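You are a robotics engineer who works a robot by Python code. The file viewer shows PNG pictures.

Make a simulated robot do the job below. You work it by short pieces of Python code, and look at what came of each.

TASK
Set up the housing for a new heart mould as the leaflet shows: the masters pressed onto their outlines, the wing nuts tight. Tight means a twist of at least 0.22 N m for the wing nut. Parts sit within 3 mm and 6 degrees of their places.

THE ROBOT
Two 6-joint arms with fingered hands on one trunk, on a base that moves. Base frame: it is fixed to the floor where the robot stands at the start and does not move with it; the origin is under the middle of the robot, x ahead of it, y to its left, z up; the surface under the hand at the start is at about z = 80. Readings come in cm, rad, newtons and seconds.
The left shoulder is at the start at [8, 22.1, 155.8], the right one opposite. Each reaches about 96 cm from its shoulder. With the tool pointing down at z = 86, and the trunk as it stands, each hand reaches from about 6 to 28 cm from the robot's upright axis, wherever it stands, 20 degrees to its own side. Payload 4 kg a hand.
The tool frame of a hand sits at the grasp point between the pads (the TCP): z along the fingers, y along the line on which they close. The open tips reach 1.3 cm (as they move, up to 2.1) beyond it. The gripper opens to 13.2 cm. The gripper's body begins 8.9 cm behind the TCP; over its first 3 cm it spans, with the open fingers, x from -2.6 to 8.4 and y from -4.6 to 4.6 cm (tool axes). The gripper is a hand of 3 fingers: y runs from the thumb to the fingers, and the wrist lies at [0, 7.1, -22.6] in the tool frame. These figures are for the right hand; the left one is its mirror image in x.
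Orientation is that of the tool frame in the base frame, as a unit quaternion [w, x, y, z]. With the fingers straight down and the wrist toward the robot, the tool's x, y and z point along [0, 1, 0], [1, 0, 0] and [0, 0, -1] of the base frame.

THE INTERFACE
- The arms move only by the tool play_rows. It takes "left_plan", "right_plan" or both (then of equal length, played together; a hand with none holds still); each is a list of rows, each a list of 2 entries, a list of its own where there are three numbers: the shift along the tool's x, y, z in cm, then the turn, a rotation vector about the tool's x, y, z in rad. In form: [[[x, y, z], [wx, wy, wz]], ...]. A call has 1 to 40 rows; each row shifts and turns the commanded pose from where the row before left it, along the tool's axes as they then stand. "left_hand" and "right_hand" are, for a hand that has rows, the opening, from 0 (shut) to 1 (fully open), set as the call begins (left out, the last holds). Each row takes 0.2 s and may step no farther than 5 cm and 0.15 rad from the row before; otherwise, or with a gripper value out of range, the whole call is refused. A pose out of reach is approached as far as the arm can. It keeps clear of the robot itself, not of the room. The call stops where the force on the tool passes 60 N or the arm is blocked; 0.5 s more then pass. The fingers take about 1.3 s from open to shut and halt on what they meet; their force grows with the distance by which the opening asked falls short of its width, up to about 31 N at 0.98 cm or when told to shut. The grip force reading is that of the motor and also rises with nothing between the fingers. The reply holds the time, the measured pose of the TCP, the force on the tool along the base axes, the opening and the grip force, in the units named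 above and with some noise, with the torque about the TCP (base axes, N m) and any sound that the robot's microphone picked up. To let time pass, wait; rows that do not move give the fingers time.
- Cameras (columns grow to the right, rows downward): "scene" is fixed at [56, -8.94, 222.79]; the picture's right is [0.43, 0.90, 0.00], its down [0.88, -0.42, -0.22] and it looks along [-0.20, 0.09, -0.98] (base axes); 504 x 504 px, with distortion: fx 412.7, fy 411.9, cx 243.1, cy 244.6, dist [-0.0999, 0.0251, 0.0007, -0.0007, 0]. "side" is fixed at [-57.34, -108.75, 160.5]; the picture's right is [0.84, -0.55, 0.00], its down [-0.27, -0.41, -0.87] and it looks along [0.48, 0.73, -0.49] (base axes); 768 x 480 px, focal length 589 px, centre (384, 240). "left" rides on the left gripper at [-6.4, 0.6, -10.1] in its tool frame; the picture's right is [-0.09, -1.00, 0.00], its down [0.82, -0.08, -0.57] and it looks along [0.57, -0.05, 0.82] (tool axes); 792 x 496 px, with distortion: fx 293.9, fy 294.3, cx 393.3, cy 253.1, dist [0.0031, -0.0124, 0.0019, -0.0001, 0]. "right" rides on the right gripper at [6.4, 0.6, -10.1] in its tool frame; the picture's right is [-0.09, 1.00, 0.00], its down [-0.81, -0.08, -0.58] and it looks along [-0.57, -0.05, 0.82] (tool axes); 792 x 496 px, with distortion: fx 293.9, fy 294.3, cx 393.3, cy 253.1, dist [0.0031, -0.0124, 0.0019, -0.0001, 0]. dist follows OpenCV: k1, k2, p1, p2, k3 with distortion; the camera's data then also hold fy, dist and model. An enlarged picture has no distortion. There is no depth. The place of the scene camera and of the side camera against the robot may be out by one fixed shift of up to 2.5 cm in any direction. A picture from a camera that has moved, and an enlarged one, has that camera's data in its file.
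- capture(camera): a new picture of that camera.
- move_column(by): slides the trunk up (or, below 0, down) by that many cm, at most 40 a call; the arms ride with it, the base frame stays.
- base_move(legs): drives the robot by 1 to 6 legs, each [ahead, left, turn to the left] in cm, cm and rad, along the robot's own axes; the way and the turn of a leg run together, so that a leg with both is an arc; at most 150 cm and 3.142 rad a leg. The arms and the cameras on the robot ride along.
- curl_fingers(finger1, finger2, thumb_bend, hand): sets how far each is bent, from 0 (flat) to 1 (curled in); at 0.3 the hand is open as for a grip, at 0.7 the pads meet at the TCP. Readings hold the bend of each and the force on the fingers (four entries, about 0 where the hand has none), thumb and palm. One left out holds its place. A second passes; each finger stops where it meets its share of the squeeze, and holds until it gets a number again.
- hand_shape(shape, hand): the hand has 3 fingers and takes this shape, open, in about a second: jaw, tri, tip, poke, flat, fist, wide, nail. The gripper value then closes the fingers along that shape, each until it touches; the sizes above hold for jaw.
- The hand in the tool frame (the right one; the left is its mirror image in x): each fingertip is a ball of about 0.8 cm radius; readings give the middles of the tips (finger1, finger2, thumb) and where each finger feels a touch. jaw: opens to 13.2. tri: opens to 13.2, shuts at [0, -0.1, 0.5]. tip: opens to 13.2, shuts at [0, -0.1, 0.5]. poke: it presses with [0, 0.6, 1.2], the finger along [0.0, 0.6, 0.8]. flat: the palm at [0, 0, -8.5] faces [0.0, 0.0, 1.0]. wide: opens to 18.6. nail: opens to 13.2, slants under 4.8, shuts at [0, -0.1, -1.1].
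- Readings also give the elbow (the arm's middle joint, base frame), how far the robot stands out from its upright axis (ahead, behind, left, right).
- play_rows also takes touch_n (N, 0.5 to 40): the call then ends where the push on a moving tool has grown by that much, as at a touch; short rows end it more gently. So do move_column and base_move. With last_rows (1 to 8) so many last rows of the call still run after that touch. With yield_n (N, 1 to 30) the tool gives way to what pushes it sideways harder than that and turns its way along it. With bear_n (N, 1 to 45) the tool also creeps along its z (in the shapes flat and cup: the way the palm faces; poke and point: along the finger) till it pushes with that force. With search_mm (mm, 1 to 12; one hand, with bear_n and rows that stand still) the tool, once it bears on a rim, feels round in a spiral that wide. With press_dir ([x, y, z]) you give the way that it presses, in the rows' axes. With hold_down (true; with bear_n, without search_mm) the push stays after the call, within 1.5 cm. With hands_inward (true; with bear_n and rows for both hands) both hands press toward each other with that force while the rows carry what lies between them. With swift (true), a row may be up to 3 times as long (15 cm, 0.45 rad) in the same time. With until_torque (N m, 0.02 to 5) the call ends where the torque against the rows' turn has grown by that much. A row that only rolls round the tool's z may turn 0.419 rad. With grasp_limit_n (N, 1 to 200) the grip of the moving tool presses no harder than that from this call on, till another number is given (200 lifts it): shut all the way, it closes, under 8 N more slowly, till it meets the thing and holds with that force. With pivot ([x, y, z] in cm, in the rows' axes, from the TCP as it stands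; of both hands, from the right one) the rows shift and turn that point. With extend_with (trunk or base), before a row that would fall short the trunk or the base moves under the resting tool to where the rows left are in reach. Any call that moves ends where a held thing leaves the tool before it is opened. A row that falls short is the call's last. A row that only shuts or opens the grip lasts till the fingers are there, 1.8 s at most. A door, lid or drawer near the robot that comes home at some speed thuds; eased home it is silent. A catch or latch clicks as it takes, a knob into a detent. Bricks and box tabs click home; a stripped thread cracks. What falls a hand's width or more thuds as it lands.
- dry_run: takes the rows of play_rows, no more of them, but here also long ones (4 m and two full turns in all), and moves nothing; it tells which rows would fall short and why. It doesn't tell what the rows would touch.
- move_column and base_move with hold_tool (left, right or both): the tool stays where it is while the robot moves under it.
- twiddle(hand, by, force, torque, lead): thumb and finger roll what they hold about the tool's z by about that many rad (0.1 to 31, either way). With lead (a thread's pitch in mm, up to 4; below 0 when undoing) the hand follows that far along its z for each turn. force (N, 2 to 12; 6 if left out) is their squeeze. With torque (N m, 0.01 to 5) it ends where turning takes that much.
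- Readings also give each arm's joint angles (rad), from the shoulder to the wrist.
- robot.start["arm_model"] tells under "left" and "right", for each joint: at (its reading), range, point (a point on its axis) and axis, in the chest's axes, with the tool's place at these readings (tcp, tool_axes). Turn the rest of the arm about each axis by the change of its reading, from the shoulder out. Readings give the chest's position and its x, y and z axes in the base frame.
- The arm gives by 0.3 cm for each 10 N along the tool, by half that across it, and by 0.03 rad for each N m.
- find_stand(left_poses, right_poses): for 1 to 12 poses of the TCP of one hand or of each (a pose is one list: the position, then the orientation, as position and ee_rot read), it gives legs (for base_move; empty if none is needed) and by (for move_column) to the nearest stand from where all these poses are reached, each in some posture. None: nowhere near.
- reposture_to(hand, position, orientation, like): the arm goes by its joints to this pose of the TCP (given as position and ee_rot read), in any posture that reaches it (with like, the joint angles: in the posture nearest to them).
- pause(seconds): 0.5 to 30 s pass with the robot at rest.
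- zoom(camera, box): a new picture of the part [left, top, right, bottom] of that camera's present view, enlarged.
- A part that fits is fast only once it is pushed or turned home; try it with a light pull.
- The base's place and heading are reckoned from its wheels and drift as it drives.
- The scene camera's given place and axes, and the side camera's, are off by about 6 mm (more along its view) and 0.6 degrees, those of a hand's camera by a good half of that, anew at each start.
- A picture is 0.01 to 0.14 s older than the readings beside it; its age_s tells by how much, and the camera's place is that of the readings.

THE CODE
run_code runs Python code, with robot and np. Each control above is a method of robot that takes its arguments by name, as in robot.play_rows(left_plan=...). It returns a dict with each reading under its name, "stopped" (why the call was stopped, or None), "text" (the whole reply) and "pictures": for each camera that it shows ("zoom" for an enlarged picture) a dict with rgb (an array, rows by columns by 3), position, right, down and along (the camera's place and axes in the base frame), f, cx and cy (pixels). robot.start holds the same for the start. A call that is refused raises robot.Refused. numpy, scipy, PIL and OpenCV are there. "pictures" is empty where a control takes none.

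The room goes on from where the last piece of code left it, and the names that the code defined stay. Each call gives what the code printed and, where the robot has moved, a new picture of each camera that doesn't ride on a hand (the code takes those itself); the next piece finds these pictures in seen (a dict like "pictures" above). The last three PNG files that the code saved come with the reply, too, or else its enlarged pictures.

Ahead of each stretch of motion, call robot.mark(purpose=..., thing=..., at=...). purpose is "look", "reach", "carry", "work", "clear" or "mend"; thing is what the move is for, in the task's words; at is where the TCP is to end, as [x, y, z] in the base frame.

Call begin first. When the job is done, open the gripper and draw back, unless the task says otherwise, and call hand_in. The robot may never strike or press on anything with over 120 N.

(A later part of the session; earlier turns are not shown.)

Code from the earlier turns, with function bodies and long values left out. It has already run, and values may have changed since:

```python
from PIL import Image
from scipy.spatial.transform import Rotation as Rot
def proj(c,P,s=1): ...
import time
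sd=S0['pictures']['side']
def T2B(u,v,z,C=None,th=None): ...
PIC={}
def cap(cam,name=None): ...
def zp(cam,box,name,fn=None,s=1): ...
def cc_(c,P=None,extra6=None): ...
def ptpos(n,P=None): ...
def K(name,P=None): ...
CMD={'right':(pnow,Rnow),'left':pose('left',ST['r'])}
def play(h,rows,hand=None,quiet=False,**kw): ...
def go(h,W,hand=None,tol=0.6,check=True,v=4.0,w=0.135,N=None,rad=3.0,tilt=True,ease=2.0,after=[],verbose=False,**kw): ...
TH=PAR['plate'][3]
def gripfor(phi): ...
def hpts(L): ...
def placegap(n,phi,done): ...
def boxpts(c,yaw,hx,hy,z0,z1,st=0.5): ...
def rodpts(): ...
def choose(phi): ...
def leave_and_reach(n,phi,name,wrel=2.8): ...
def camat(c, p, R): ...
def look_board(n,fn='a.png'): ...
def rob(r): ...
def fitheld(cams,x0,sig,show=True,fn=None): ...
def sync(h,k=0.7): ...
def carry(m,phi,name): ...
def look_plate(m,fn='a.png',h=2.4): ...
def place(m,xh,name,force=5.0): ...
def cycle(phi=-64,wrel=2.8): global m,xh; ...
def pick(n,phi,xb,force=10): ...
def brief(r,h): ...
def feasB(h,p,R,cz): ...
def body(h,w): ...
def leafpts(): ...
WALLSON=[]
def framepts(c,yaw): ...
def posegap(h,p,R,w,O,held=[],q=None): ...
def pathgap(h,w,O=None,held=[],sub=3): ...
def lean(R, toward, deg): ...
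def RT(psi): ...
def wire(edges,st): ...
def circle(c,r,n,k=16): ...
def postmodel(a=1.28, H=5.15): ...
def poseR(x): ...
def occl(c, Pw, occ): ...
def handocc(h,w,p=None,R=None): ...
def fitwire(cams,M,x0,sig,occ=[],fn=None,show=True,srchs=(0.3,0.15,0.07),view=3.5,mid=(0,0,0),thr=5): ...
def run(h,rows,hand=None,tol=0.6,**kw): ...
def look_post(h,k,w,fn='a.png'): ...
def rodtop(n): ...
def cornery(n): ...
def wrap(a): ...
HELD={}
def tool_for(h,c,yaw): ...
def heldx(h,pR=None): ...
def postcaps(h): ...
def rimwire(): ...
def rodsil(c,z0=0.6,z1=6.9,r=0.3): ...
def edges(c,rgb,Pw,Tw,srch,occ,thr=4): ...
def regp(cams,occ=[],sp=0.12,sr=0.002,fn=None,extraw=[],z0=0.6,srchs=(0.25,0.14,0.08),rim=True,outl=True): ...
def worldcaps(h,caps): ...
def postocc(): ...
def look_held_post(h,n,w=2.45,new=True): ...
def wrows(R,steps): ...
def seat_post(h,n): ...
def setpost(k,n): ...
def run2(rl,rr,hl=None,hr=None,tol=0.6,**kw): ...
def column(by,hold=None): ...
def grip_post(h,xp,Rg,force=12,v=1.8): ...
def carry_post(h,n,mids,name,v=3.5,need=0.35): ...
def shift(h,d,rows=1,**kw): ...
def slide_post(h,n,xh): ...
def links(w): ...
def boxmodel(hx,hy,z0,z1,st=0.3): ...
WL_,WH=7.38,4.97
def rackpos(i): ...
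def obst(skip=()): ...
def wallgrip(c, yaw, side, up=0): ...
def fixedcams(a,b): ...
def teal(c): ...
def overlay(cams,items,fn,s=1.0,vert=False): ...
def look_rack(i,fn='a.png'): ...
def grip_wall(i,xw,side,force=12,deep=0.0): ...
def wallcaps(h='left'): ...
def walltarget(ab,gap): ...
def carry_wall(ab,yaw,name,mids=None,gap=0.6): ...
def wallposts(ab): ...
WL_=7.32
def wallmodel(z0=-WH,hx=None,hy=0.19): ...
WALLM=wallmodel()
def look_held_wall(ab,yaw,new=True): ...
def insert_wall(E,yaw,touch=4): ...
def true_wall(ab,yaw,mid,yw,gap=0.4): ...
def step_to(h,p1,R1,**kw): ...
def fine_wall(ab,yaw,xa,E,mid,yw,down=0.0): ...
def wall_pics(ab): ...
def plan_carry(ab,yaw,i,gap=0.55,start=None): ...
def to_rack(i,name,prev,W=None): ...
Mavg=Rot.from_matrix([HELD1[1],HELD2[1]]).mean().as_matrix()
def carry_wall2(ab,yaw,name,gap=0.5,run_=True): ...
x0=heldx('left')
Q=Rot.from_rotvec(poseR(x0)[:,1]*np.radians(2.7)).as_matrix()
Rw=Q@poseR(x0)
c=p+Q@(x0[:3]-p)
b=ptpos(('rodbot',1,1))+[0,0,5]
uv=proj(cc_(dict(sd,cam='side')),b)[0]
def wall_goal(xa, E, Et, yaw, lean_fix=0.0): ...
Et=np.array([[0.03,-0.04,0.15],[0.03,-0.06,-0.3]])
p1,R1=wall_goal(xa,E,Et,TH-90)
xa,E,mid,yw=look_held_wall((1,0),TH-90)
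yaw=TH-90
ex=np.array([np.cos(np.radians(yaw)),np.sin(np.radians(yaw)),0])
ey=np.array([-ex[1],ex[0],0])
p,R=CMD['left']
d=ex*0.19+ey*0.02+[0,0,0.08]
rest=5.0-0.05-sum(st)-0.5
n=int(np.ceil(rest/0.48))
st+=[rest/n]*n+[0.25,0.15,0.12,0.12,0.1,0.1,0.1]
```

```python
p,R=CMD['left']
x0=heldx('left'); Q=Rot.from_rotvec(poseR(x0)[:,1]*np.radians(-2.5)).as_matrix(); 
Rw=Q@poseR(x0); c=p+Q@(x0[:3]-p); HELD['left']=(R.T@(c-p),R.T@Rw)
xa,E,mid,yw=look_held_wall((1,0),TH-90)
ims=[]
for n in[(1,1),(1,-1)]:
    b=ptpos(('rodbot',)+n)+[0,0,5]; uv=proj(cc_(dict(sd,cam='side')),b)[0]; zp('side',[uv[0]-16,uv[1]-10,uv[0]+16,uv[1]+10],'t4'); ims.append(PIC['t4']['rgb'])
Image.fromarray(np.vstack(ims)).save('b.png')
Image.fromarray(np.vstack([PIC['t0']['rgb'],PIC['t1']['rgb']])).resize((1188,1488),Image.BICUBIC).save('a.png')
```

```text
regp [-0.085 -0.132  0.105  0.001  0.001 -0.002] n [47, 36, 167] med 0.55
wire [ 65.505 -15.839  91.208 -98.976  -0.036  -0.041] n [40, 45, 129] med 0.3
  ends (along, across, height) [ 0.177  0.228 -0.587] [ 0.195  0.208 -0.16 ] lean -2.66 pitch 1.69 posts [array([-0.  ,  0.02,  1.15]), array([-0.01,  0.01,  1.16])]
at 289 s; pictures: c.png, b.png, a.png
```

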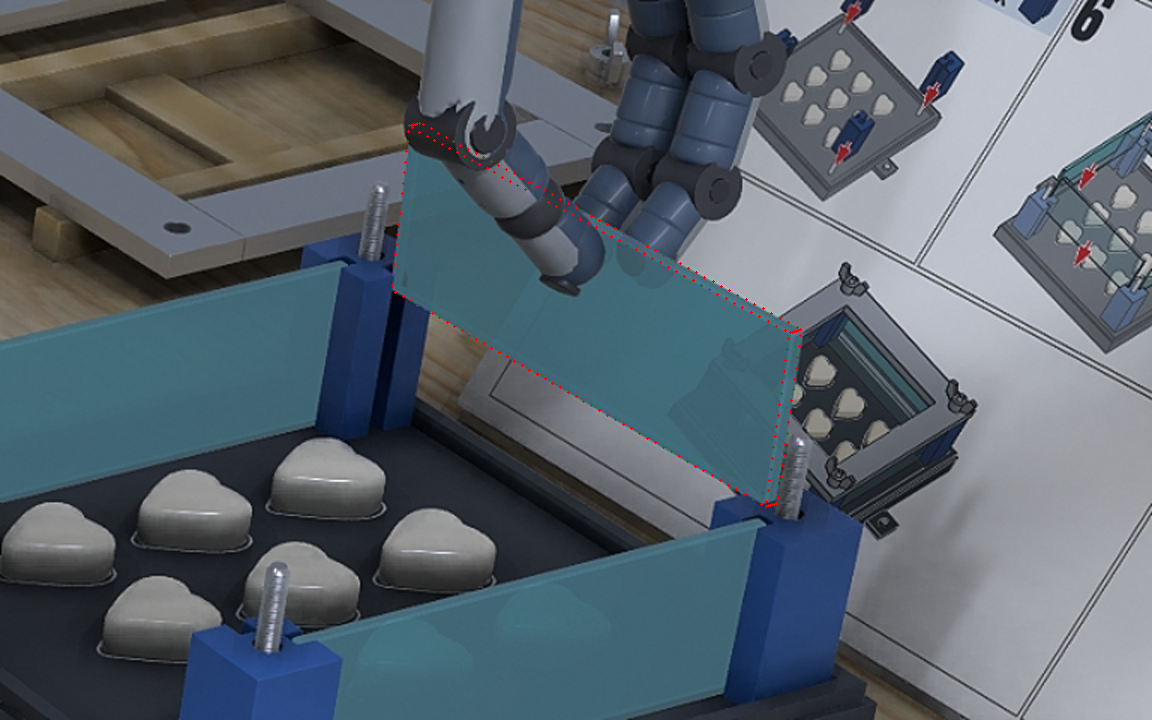

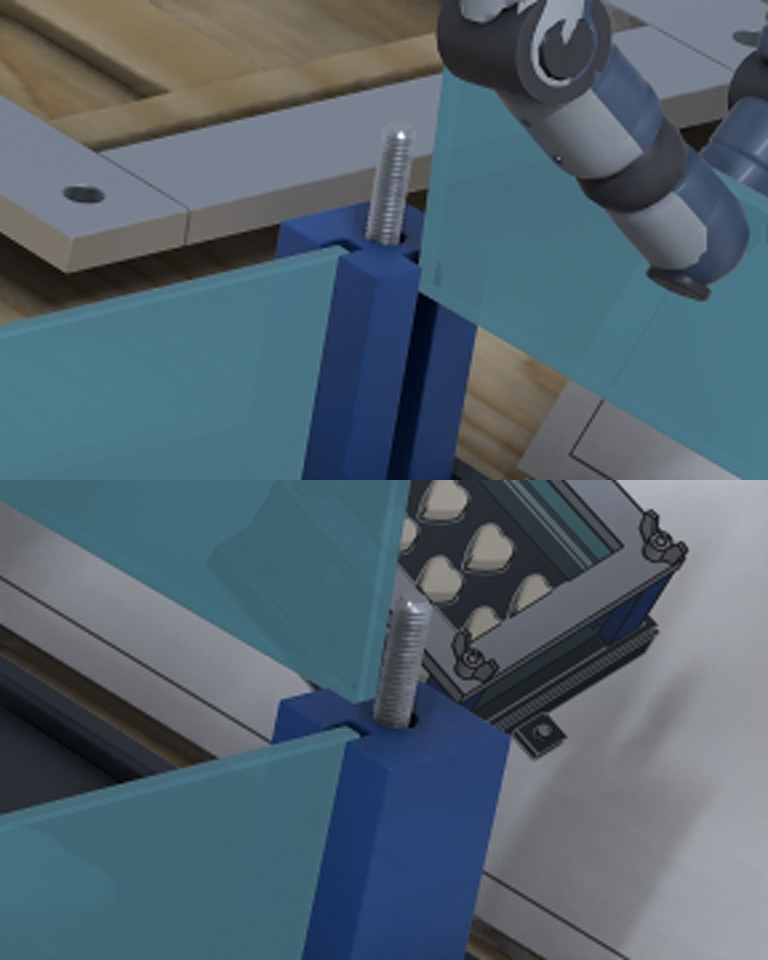

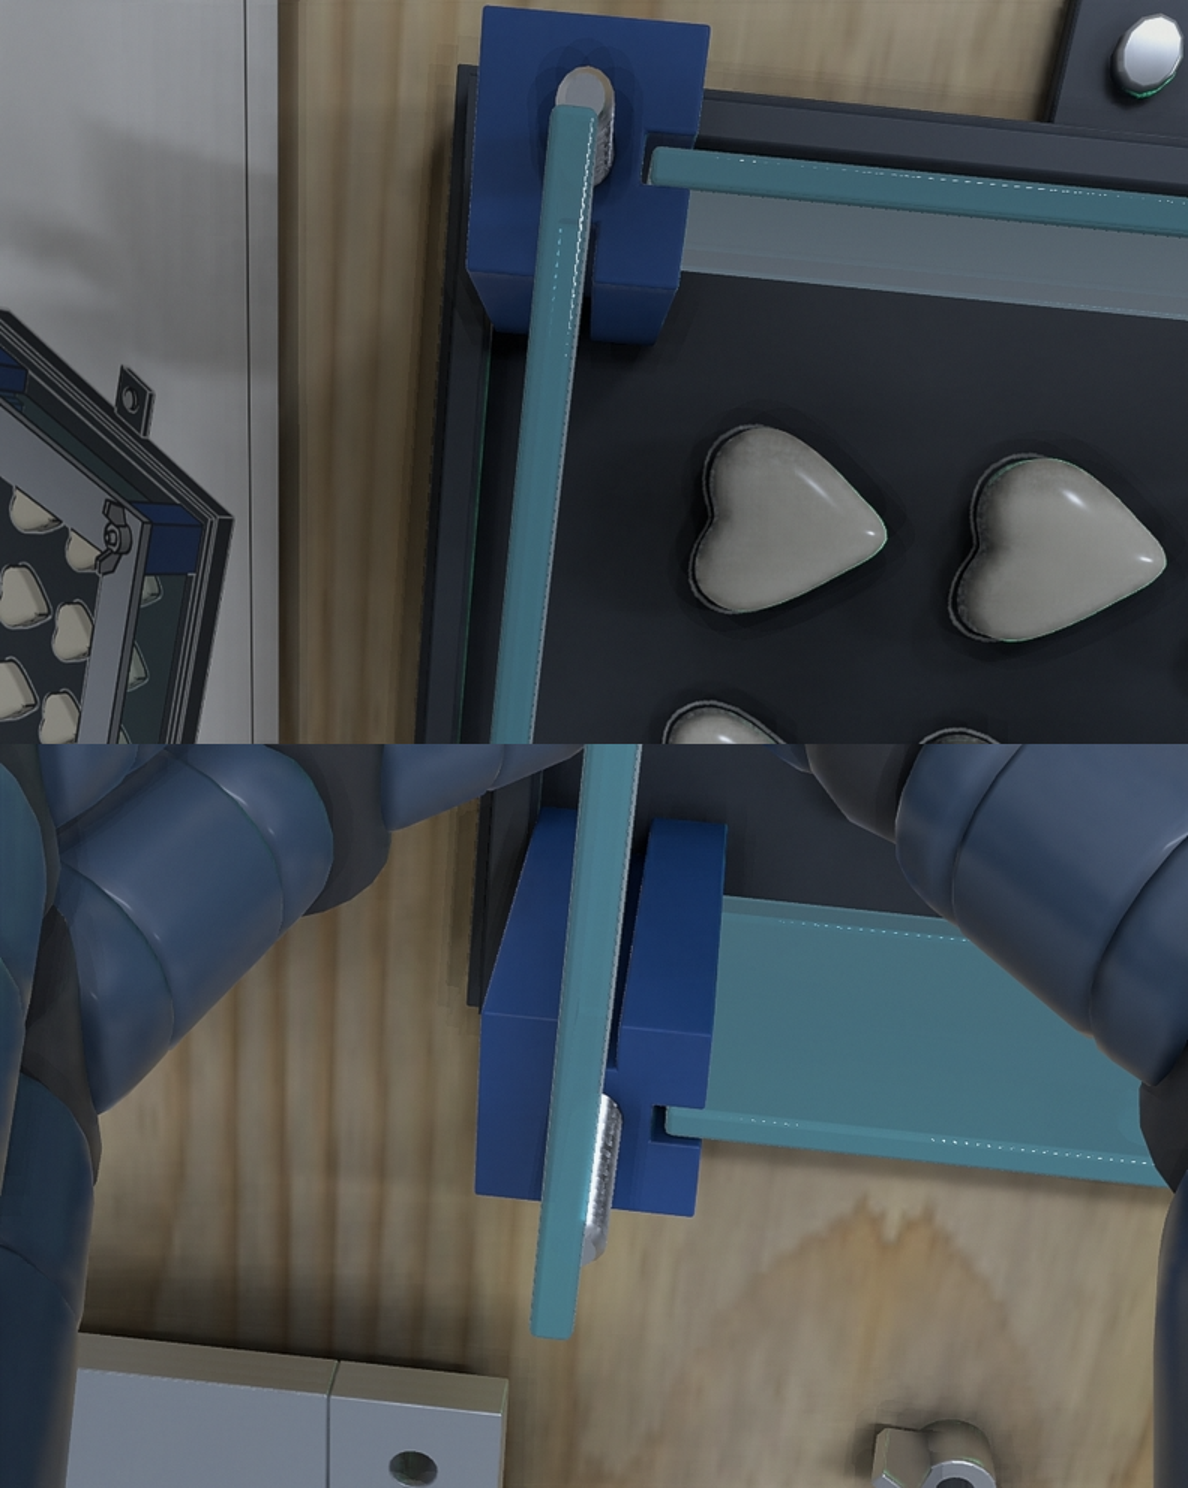

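```python
p,R=CMD['left']; d=-ex*0.2-ey*0.05
st=[0.0,0.08,0.12,0.15,0.2,0.3,0.4]; rest=5.0-0.3-sum(st)-0.5; n=int(np.ceil(rest/0.48)); st+=[rest/n]*n+[0.25,0.15,0.12,0.12,0.1,0.1,0.1]
r=play('left',[[(R.T@d/2).tolist(),[0,0,0]]]*2+wrows(R,st),touch_n=5); print(p[2]-CMD['left'][0][2]); wall_pics((1,0))
```

```text
t=294.1 left p=[ 65.68 -15.45  86.27] psi=-8.2 zax=[ 0.051 -0.213] F=[0.4, 0.5, 1.1] T=[0.01, 0.01, 0.0] w=0.26 g=12.2 cz=158.08
    ["stopped in row 22 (left hand): the force on the tool changed by as much as was asked; the commanded pose now lies on the row's line, as far along as the tool got"]
4.60220859241096
at 294 s; pictures: scene, side, c.png, a.png
```

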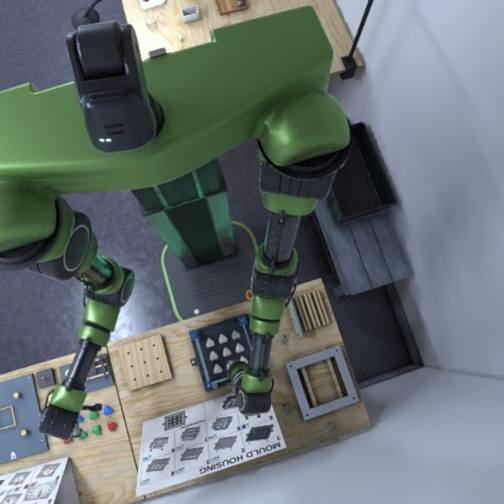

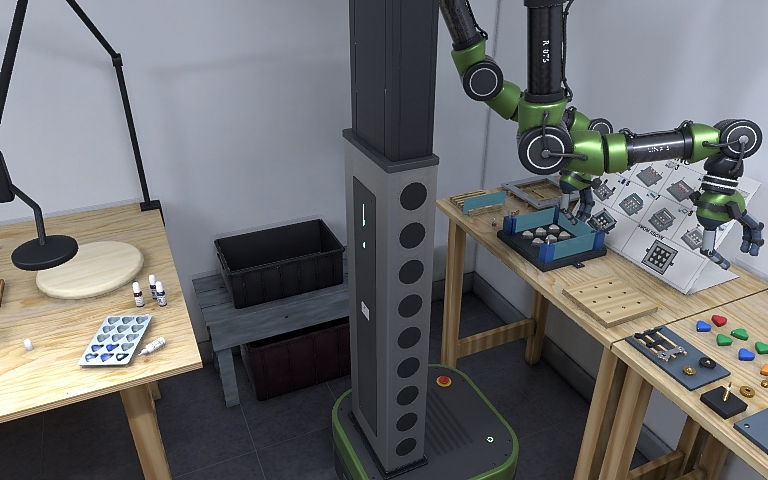

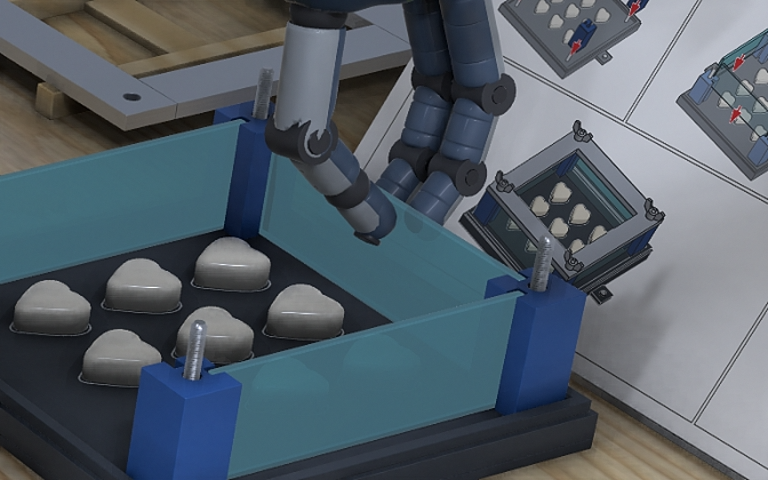

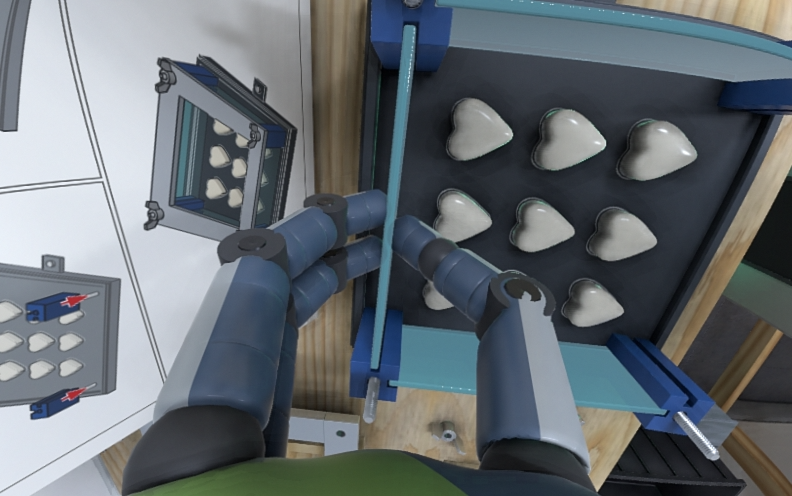

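```python
WALLSON.append((1,0)); HELD3=(HELD['left'][0].copy(),HELD['left'][1].copy())
xw=to_rack(0,'fourth wall','third wall',W=lambda p0,R0,pg,Rg:[(np.r_[p0[:2],90.2],R0,2.0),(np.r_[p0[:2]*0.45+pg[:2]*0.55,91.3],Rot.from_matrix([R0,Rg]).mean([0.4,0.6]).as_matrix(),5),(np.r_[pg[:2],90.0],Rg,2.5),(pg,Rg)])
uv=proj(cc_(dict(sd,cam='side')),T2B(0,0,84))[0]; zp('side',[uv[0]-72,uv[1]-45,uv[0]+72,uv[1]+45],'t3'); Image.fromarray(PIC['t3']['rgb']).save('c.png')
```

```text
left rows 14 tilt 0.0 margins [1.42 0.75 0.78 2.16 0.14 1.96] ikerr 0.0 maxdq 0.14
{'rods': (1.22, 3.7), 'hearts': (3.82, 0.0), 'post2': (2.56, 3.7), 'rack': (0.96, 14.0), 'walls': (0.34, 0.0)}
t=295.3 left p=[ 65.56 -15.5   86.07] psi=-8.2 zax=[ 0.051 -0.213] F=[-0.1, 0.0, 0.3] T=[0.01, -0.03, 0.04] w=1.05 g=0.0 cz=158.08
t=299.1 left p=[56.47 11.37 87.54] psi=81.0 zax=[ 0.166 -0.029] F=[-0.5, -0.4, 0.5] T=[0.01, 0.02, -0.02] w=1.01 g=0.1 cz=157.94
wire [56.673 11.381 85.42  -8.548  0.     0.   ] n [52, 61] med 0.3
  vs model [ 0.041  0.021 -0.14 ] 0.28
at 299 s; pictures: scene, side, a.png, c.png
```

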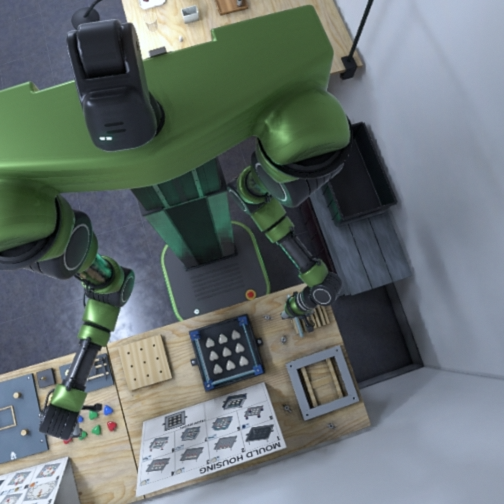

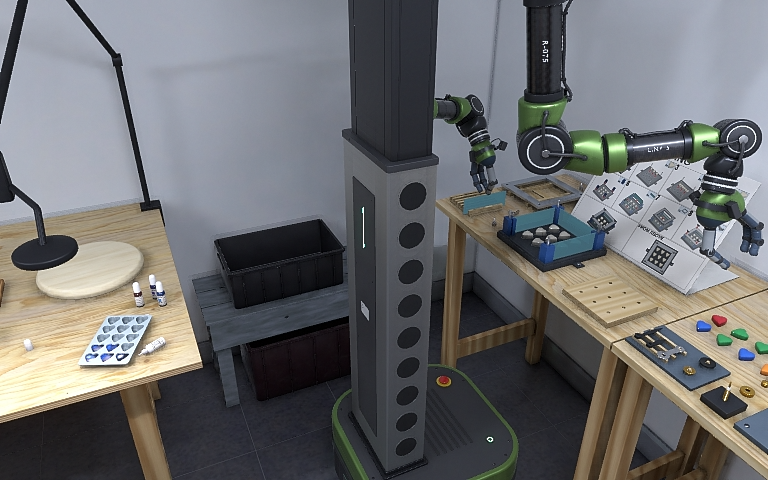

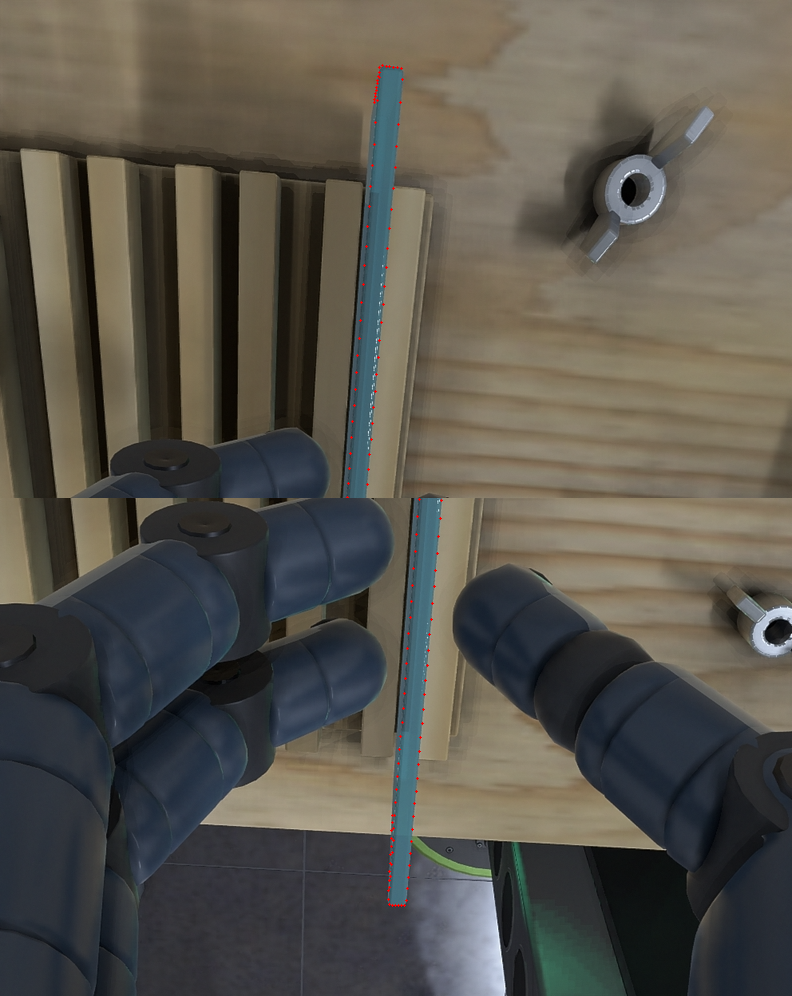

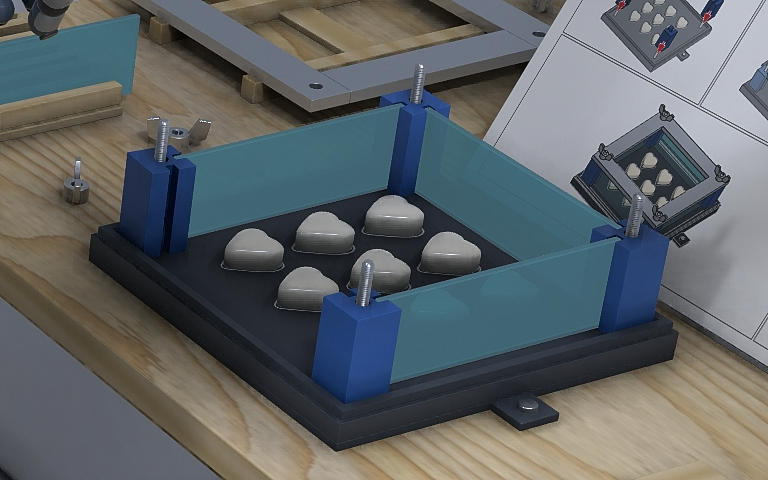

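```python
p,R=CMD['left']; full=camat(dict(cap('left'),cam='left'),p,R)
for k,uvz in(('nA',(1.7,19.6,81)),('nB',(-7.1,16.7,81))):
    uv=proj(full,T2B(*uvz))[0]; PIC[k]=camat(zp('left',[uv[0]-66,uv[1]-41,uv[0]+66,uv[1]+42],k),p,R)
Image.fromarray(np.vstack([PIC['nA']['rgb'],PIC['nB']['rgb']])).save('b.png')
grip_wall(0,xw,1,deep=0.25)
sync('left'); p,R=CMD['left']; t=R.T@(xw[:3]-p); HELD['left']=(np.array([t[0],-0.03,t[2]-0.1]),Mavg)
carry_wall2((-1,0),TH-90,'fourth wall',gap=0.65)
xa,E,mid,yw=look_held_wall((-1,0),TH-90)
```

```text
t=301.1 left p=[56.51 11.44 84.97] psi=81.7 zax=[ 0.174 -0.031] F=[0.1, 0.5, 0.5] T=[-0.01, -0.02, 0.02] w=1.01 g=0.1 cz=157.94
t=302.1 left p=[56.52 11.44 84.95] psi=81.7 zax=[ 0.174 -0.029] F=[-0.6, 0.4, 0.1] T=[0.0, -0.01, 0.0] w=0.07 g=12.0 cz=157.94
    [5.3, 4.8, 0.0, 0.0, 10.0, 0.0] [[-1.2, 0.25, 0.49], [1.2, 0.37, 0.41], [0.02, -0.1, 0.44]]
left rows 16 tilt 2.0 margins [1.2  0.69 0.61 2.14 0.06 1.78] ikerr 0.0 maxdq 0.13
{'rods': (0.46, 15.7), 'post4': (0.65, 16.0), 'post3': (0.65, 16.0), 'walls': (1.21, 16.0)}
t=306.5 left p=[ 49.59 -13.17  91.33] psi=-8.3 zax=[ 0.037 -0.186] F=[0.2, -1.0, -0.3] T=[-0.02, -0.03, 0.04] w=0.03 g=12.3 cz=157.94
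regp [ 0.025 -0.018  0.21  -0.    -0.002 -0.001] n [51, 31, 164] med 0.52
wire [ 49.653 -13.263  92.263 -99.038  -0.003  -0.015] n [38, 49, 94] med 0.36
  ends (along, across, height) [-0.165  0.424  0.672] [-0.082  0.362  0.674] lean -0.89 pitch 0.01 posts [array([-0.  ,  0.  ,  0.02]), array([ 0.06, -0.07, -4.72])]
at 306 s; pictures: scene, side, b.png, a.png, c.png
```

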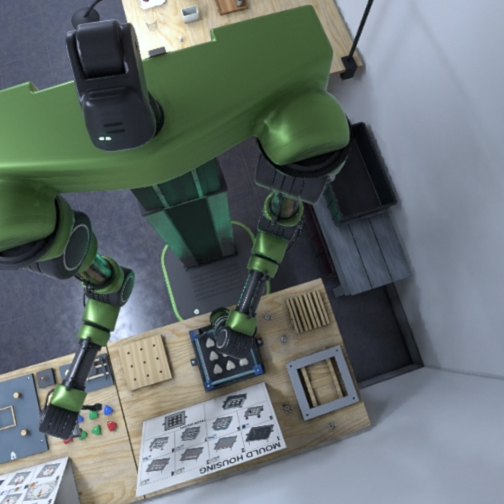

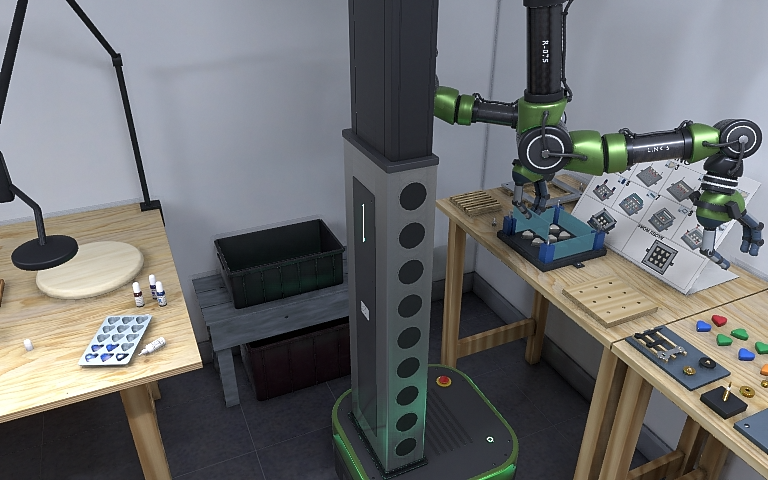

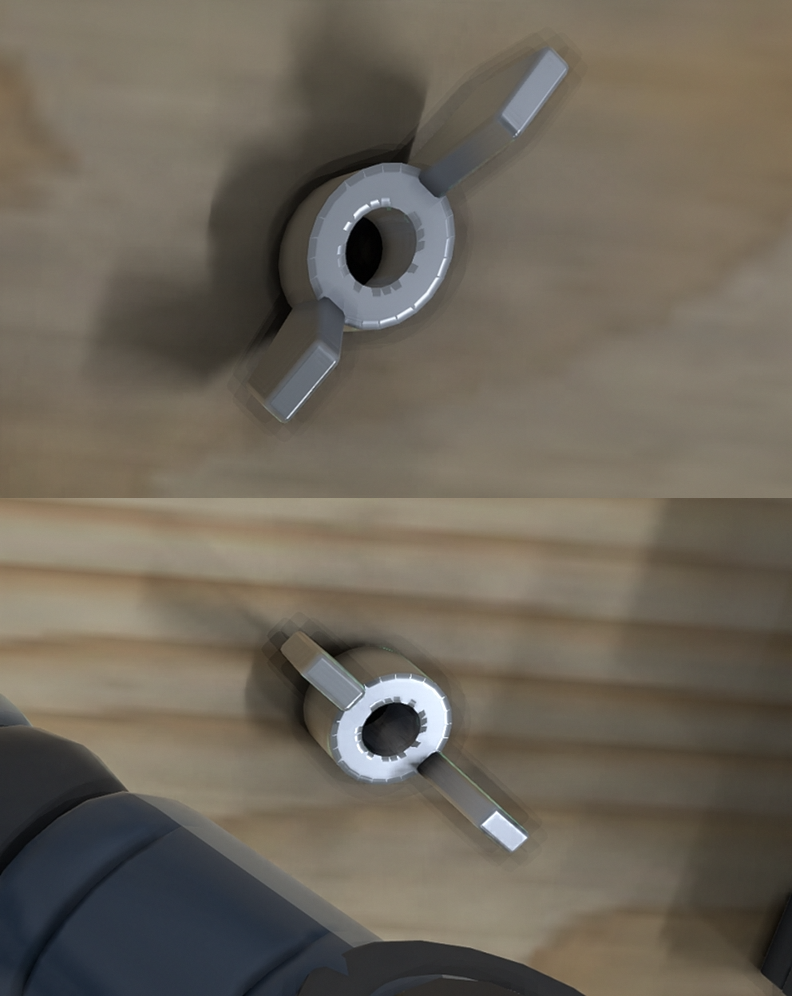

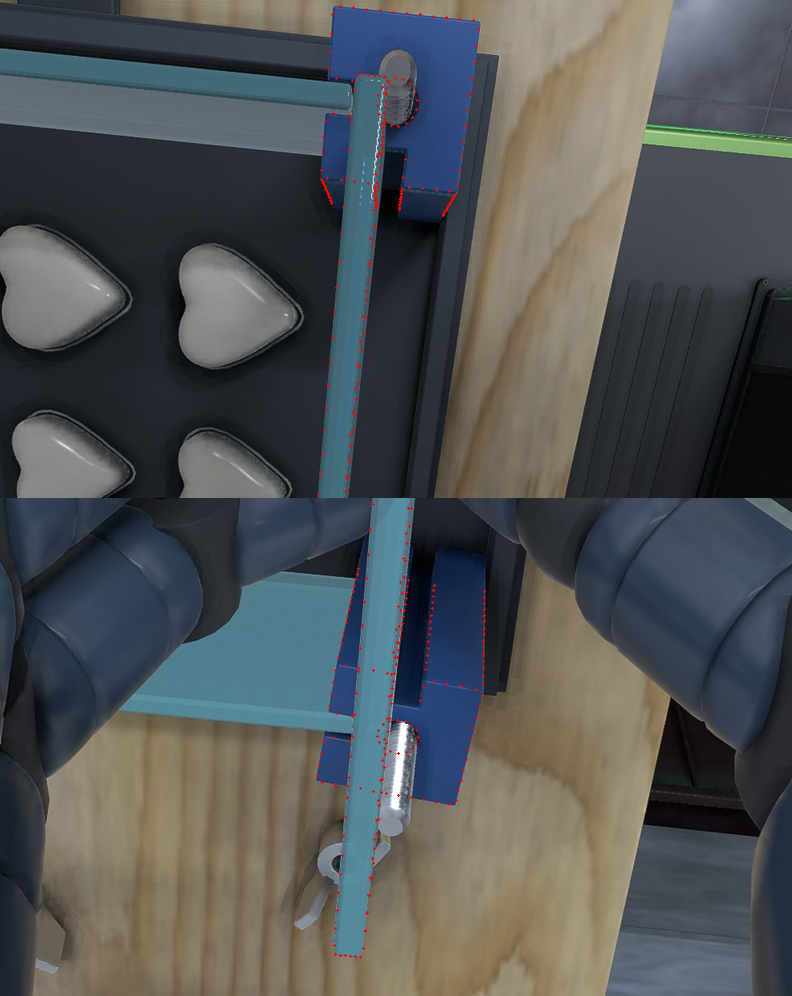

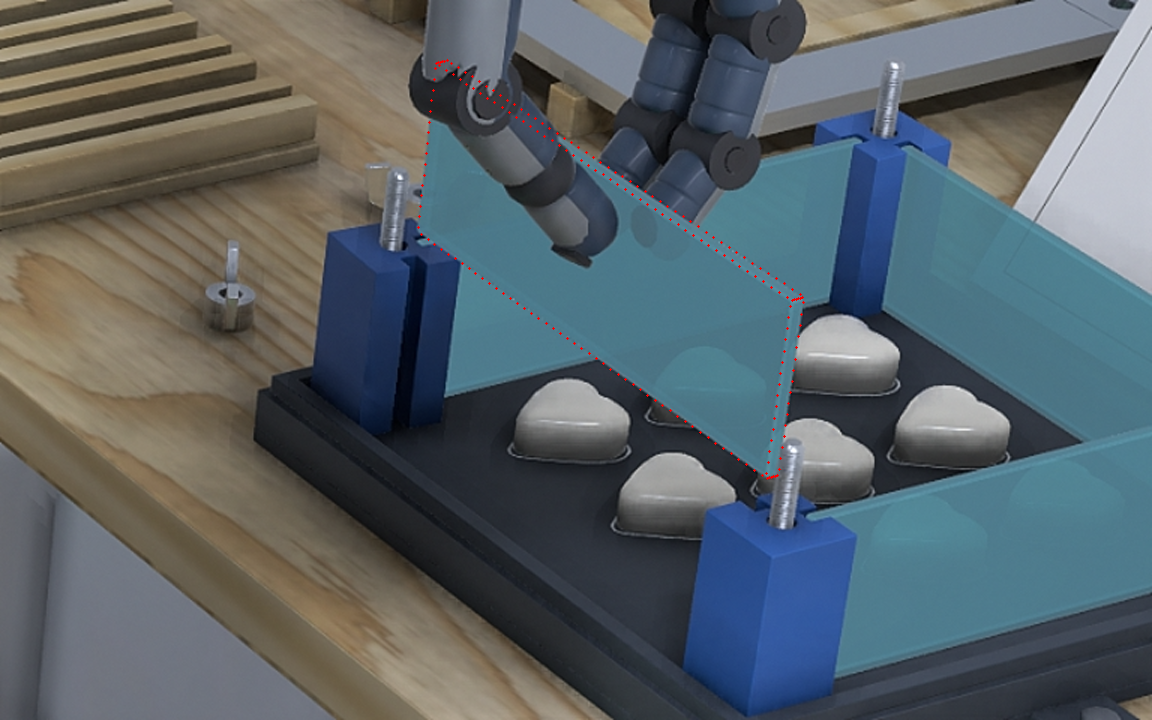

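```python
Et=np.array([[0.05,0,0.28],[0.13,0,0.62]])
p1,R1=wall_goal(xa,E,Et,TH-90,lean_fix=-0.6); print(p1-CMD['left'][0],np.degrees(Rot.from_matrix(R1@CMD['left'][1].T).as_rotvec()))
go('left',[(p1,R1)],N=3,tilt=False); time.sleep(0.5); sync('left')
xa,E,mid,yw=look_held_wall((-1,0),TH-90)
Image.fromarray(np.vstack([PIC['t0']['rgb'],PIC['t1']['rgb']])).resize((1188,1488),Image.BICUBIC).save('b.png')
```

```text
[-0.364 -0.063 -0.223] [-1.212  0.795  0.246]
t=307.3 left p=[ 49.26 -13.27  91.32] psi=-7.9 zax=[ 0.023 -0.209] F=[-0.4, 0.6, -1.3] T=[0.03, 0.04, -0.02] w=0.03 g=11.9 cz=157.94
regp [-0.075  0.039  0.201  0.001 -0.002 -0.002] n [55, 34, 164] med 0.54
wire [ 49.25  -13.35   92.007 -98.817  -0.017  -0.003] n [38, 46, 101] med 0.32
  ends (along, across, height) [ 0.087 -0.035  0.303] [ 0.146 -0.022  0.53 ] lean -0.33 pitch 0.92 posts [array([-0.02,  0.  ,  0.18]), array([ 0.06, -0.05, -4.65])]
at 307 s; pictures: scene, side, a.png, c.png, b.png
```

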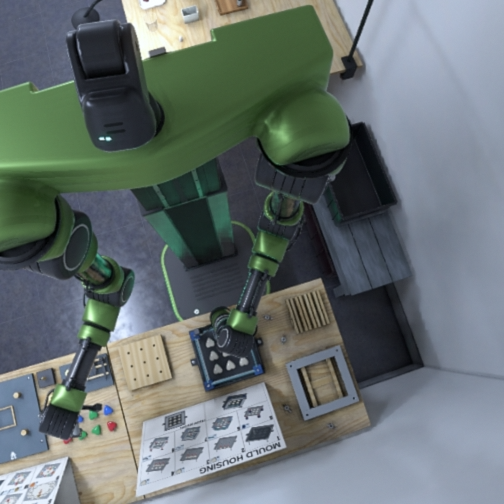

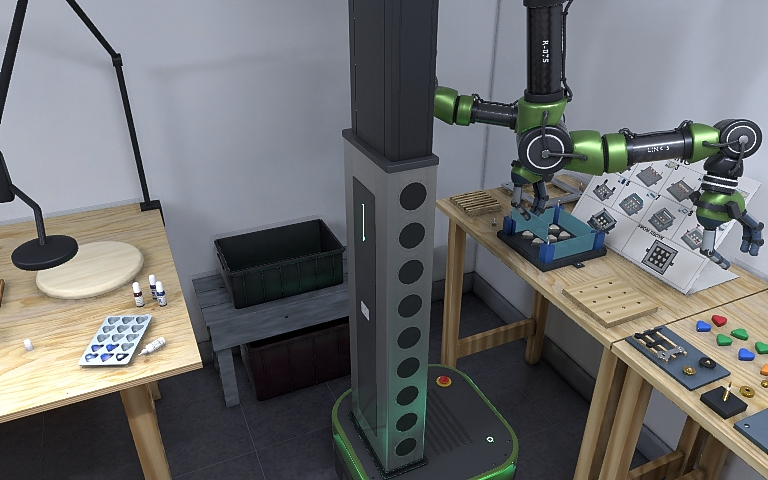

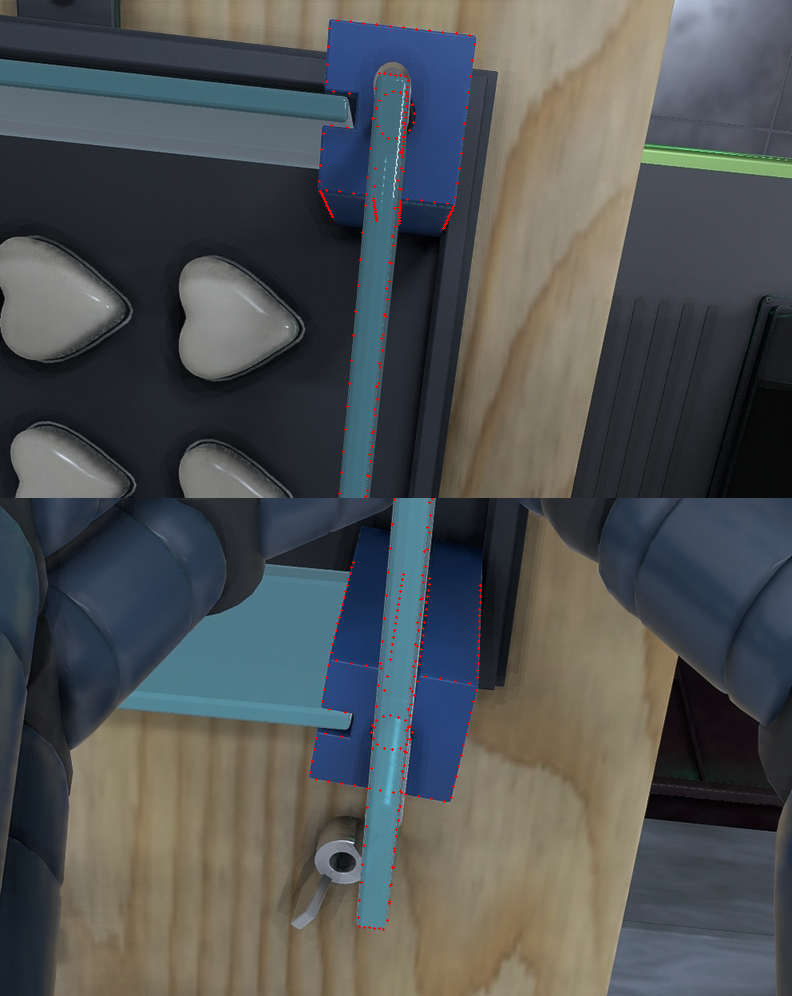

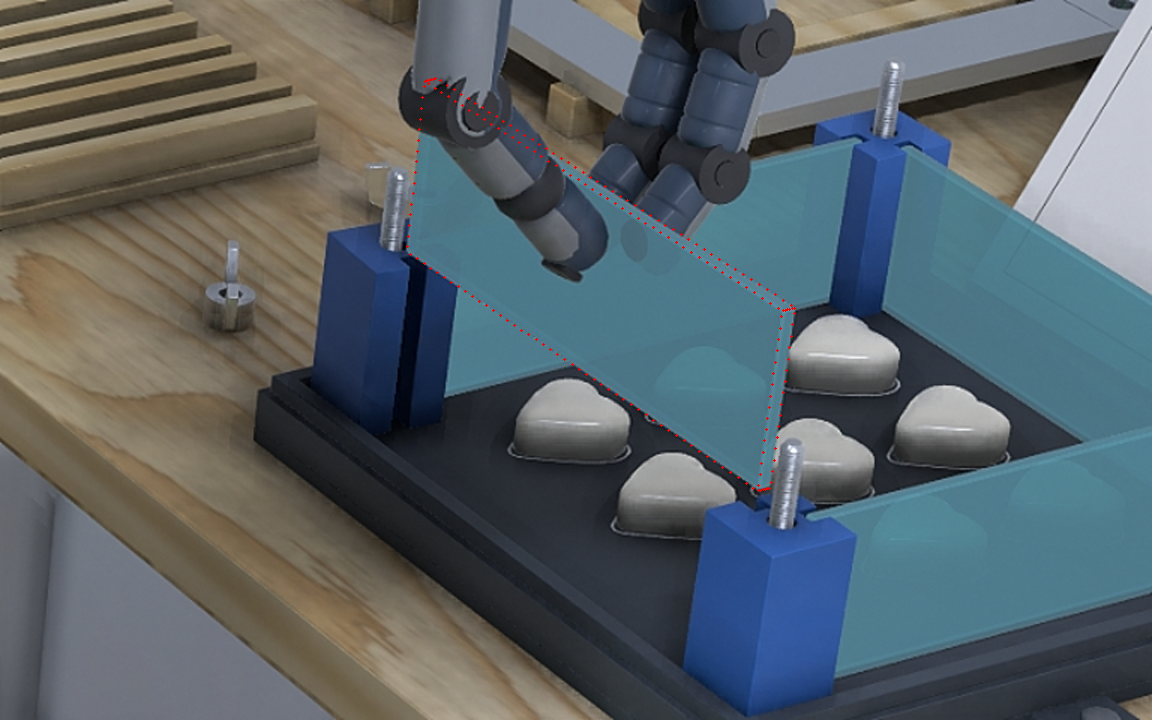

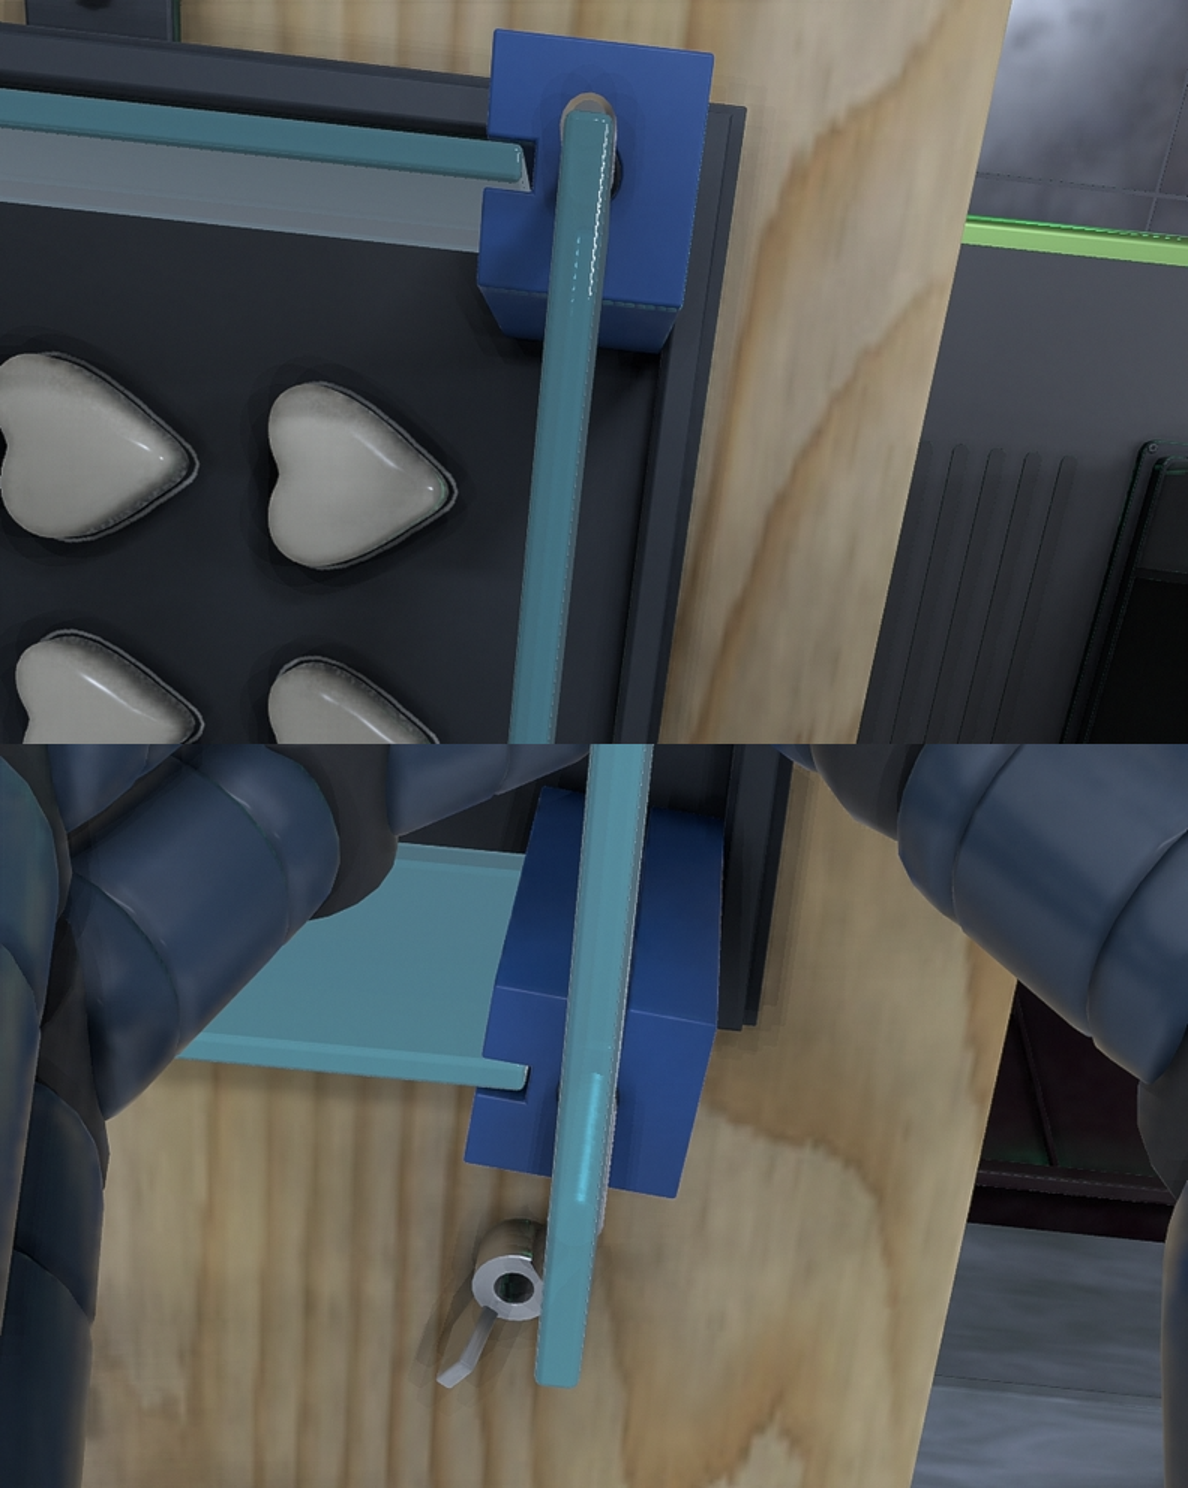

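```python
p,R=CMD['left']
steps=[ey*0.015-[0,0,0.2],-np.array([0,0,0.13]),-ex*0.03-[0,0,0.1],-ex*0.08-[0,0,0.04],-ex*0.02-[0,0,0.08]]
st=[0.12,0.15,0.2,0.3,0.4]; rest=5.42-0.55-sum(st)-0.5; n=int(np.ceil(rest/0.48)); st+=[rest/n]*n+[0.25,0.15,0.12,0.12,0.1,0.1,0.1]
r=play('left',[[(R.T@s).tolist(),[0,0,0]] for s in steps]+wrows(R,st),touch_n=4); print(p[2]-CMD['left'][0][2]); wall_pics((-1,0))
```

```text
t=310.8 left p=[ 49.21 -13.19  88.18] psi=-8.0 zax=[ 0.023 -0.212] F=[-0.2, 0.2, 0.5] T=[-0.05, 0.01, 0.03] w=0.02 g=12.0 cz=157.93
    ["stopped in row 15 (left hand): the force on the tool changed by as much as was asked; the commanded pose now lies on the row's line, as far along as the tool got"]
3.0576411062090614
at 311 s; pictures: scene, side, c.png, a.png
```

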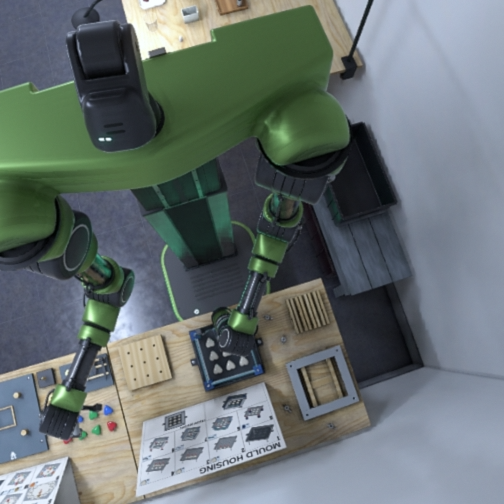

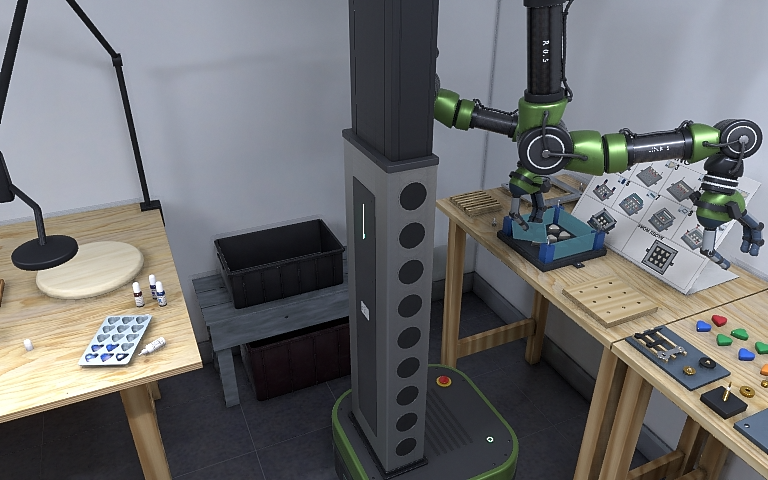

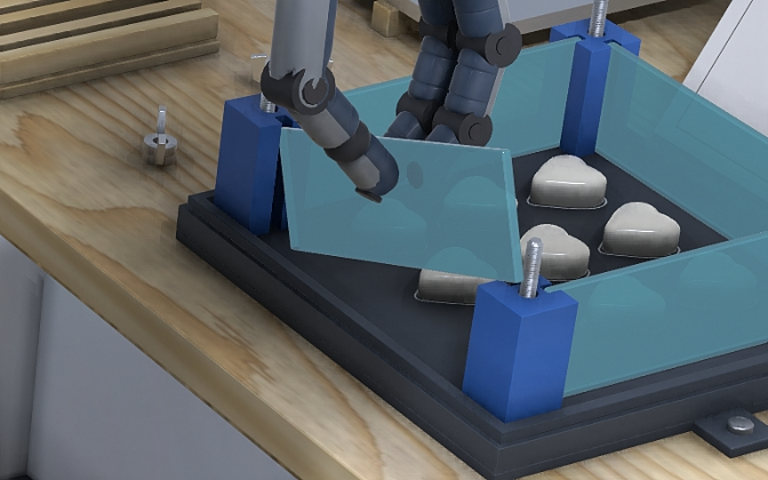

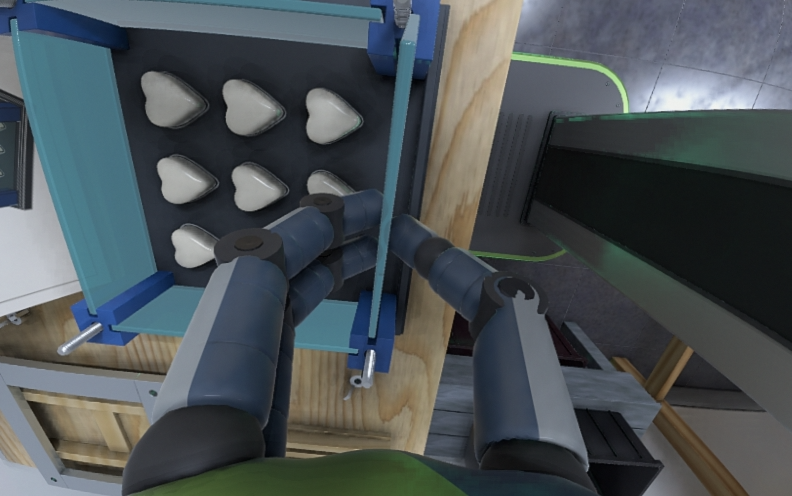

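```python
p,R=CMD['left']; x0=heldx('left'); print(x0)
uv=proj(cc_(dict(sd,cam='side')),walltarget((-1,0),0)-[0,0,6])[0]; zp('side',[uv[0]-44,uv[1]-28,uv[0]+44,uv[1]+27],'t3'); cs=K('t3')
def wallpose(c,yaw,pitch,ln=0):
    return np.array(c),Rot.from_euler('z',yaw,degrees=True).as_matrix()@Rot.from_euler('y',-pitch,degrees=True).as_matrix()@Rot.from_euler('x',ln,degrees=True).as_matrix()
def tox(c,Rw):
    z=Rw[:,2]; ax=np.cross([0,0,1.],z); s=np.linalg.norm(ax); ax=ax/max(s,1e-9)*np.arcsin(min(s,1)); Rz=Rot.from_rotvec(ax).as_matrix().T@Rw
    return np.r_[c,np.degrees(np.arctan2(Rz[1,0],Rz[0,0])),ax[:2]]
Q=Rot.from_rotvec(poseR(x0)[:,1]*np.radians(-19)).as_matrix(); g=p+R@[0,0,0.4]; Rw=Q@poseR(x0); c=g+Q@(x0[:3]-g); x1=tox(c,Rw)
overlay([cs],[(WALLM,x1)],'c.png',1.6)
ims=[]
for n in[(-1,1),(-1,-1)]:
    b=ptpos(('rodbot',)+n)+[0,0,5-2*(n[1]>0)]; uv=proj(cc_(dict(sd,cam='side')),b)[0]; zp('side',[uv[0]-24,uv[1]-15,uv[0]+24,uv[1]+15],'t4'); ims.append(PIC['t4']['rgb'])
Image.fromarray(np.vstack(ims)).save('b.png')
zp('left',[320,0,480,100],'t0'); zp('left',[300,290,460,390],'t1')
Image.fromarray(np.vstack([PIC['t0']['rgb'],PIC['t1']['rgb']])).save('a.png')
```

```text
[ 49.208 -13.202  88.949 -98.661  -0.018  -0.005]
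at 311 s; pictures: c.png, b.png, a.png
```

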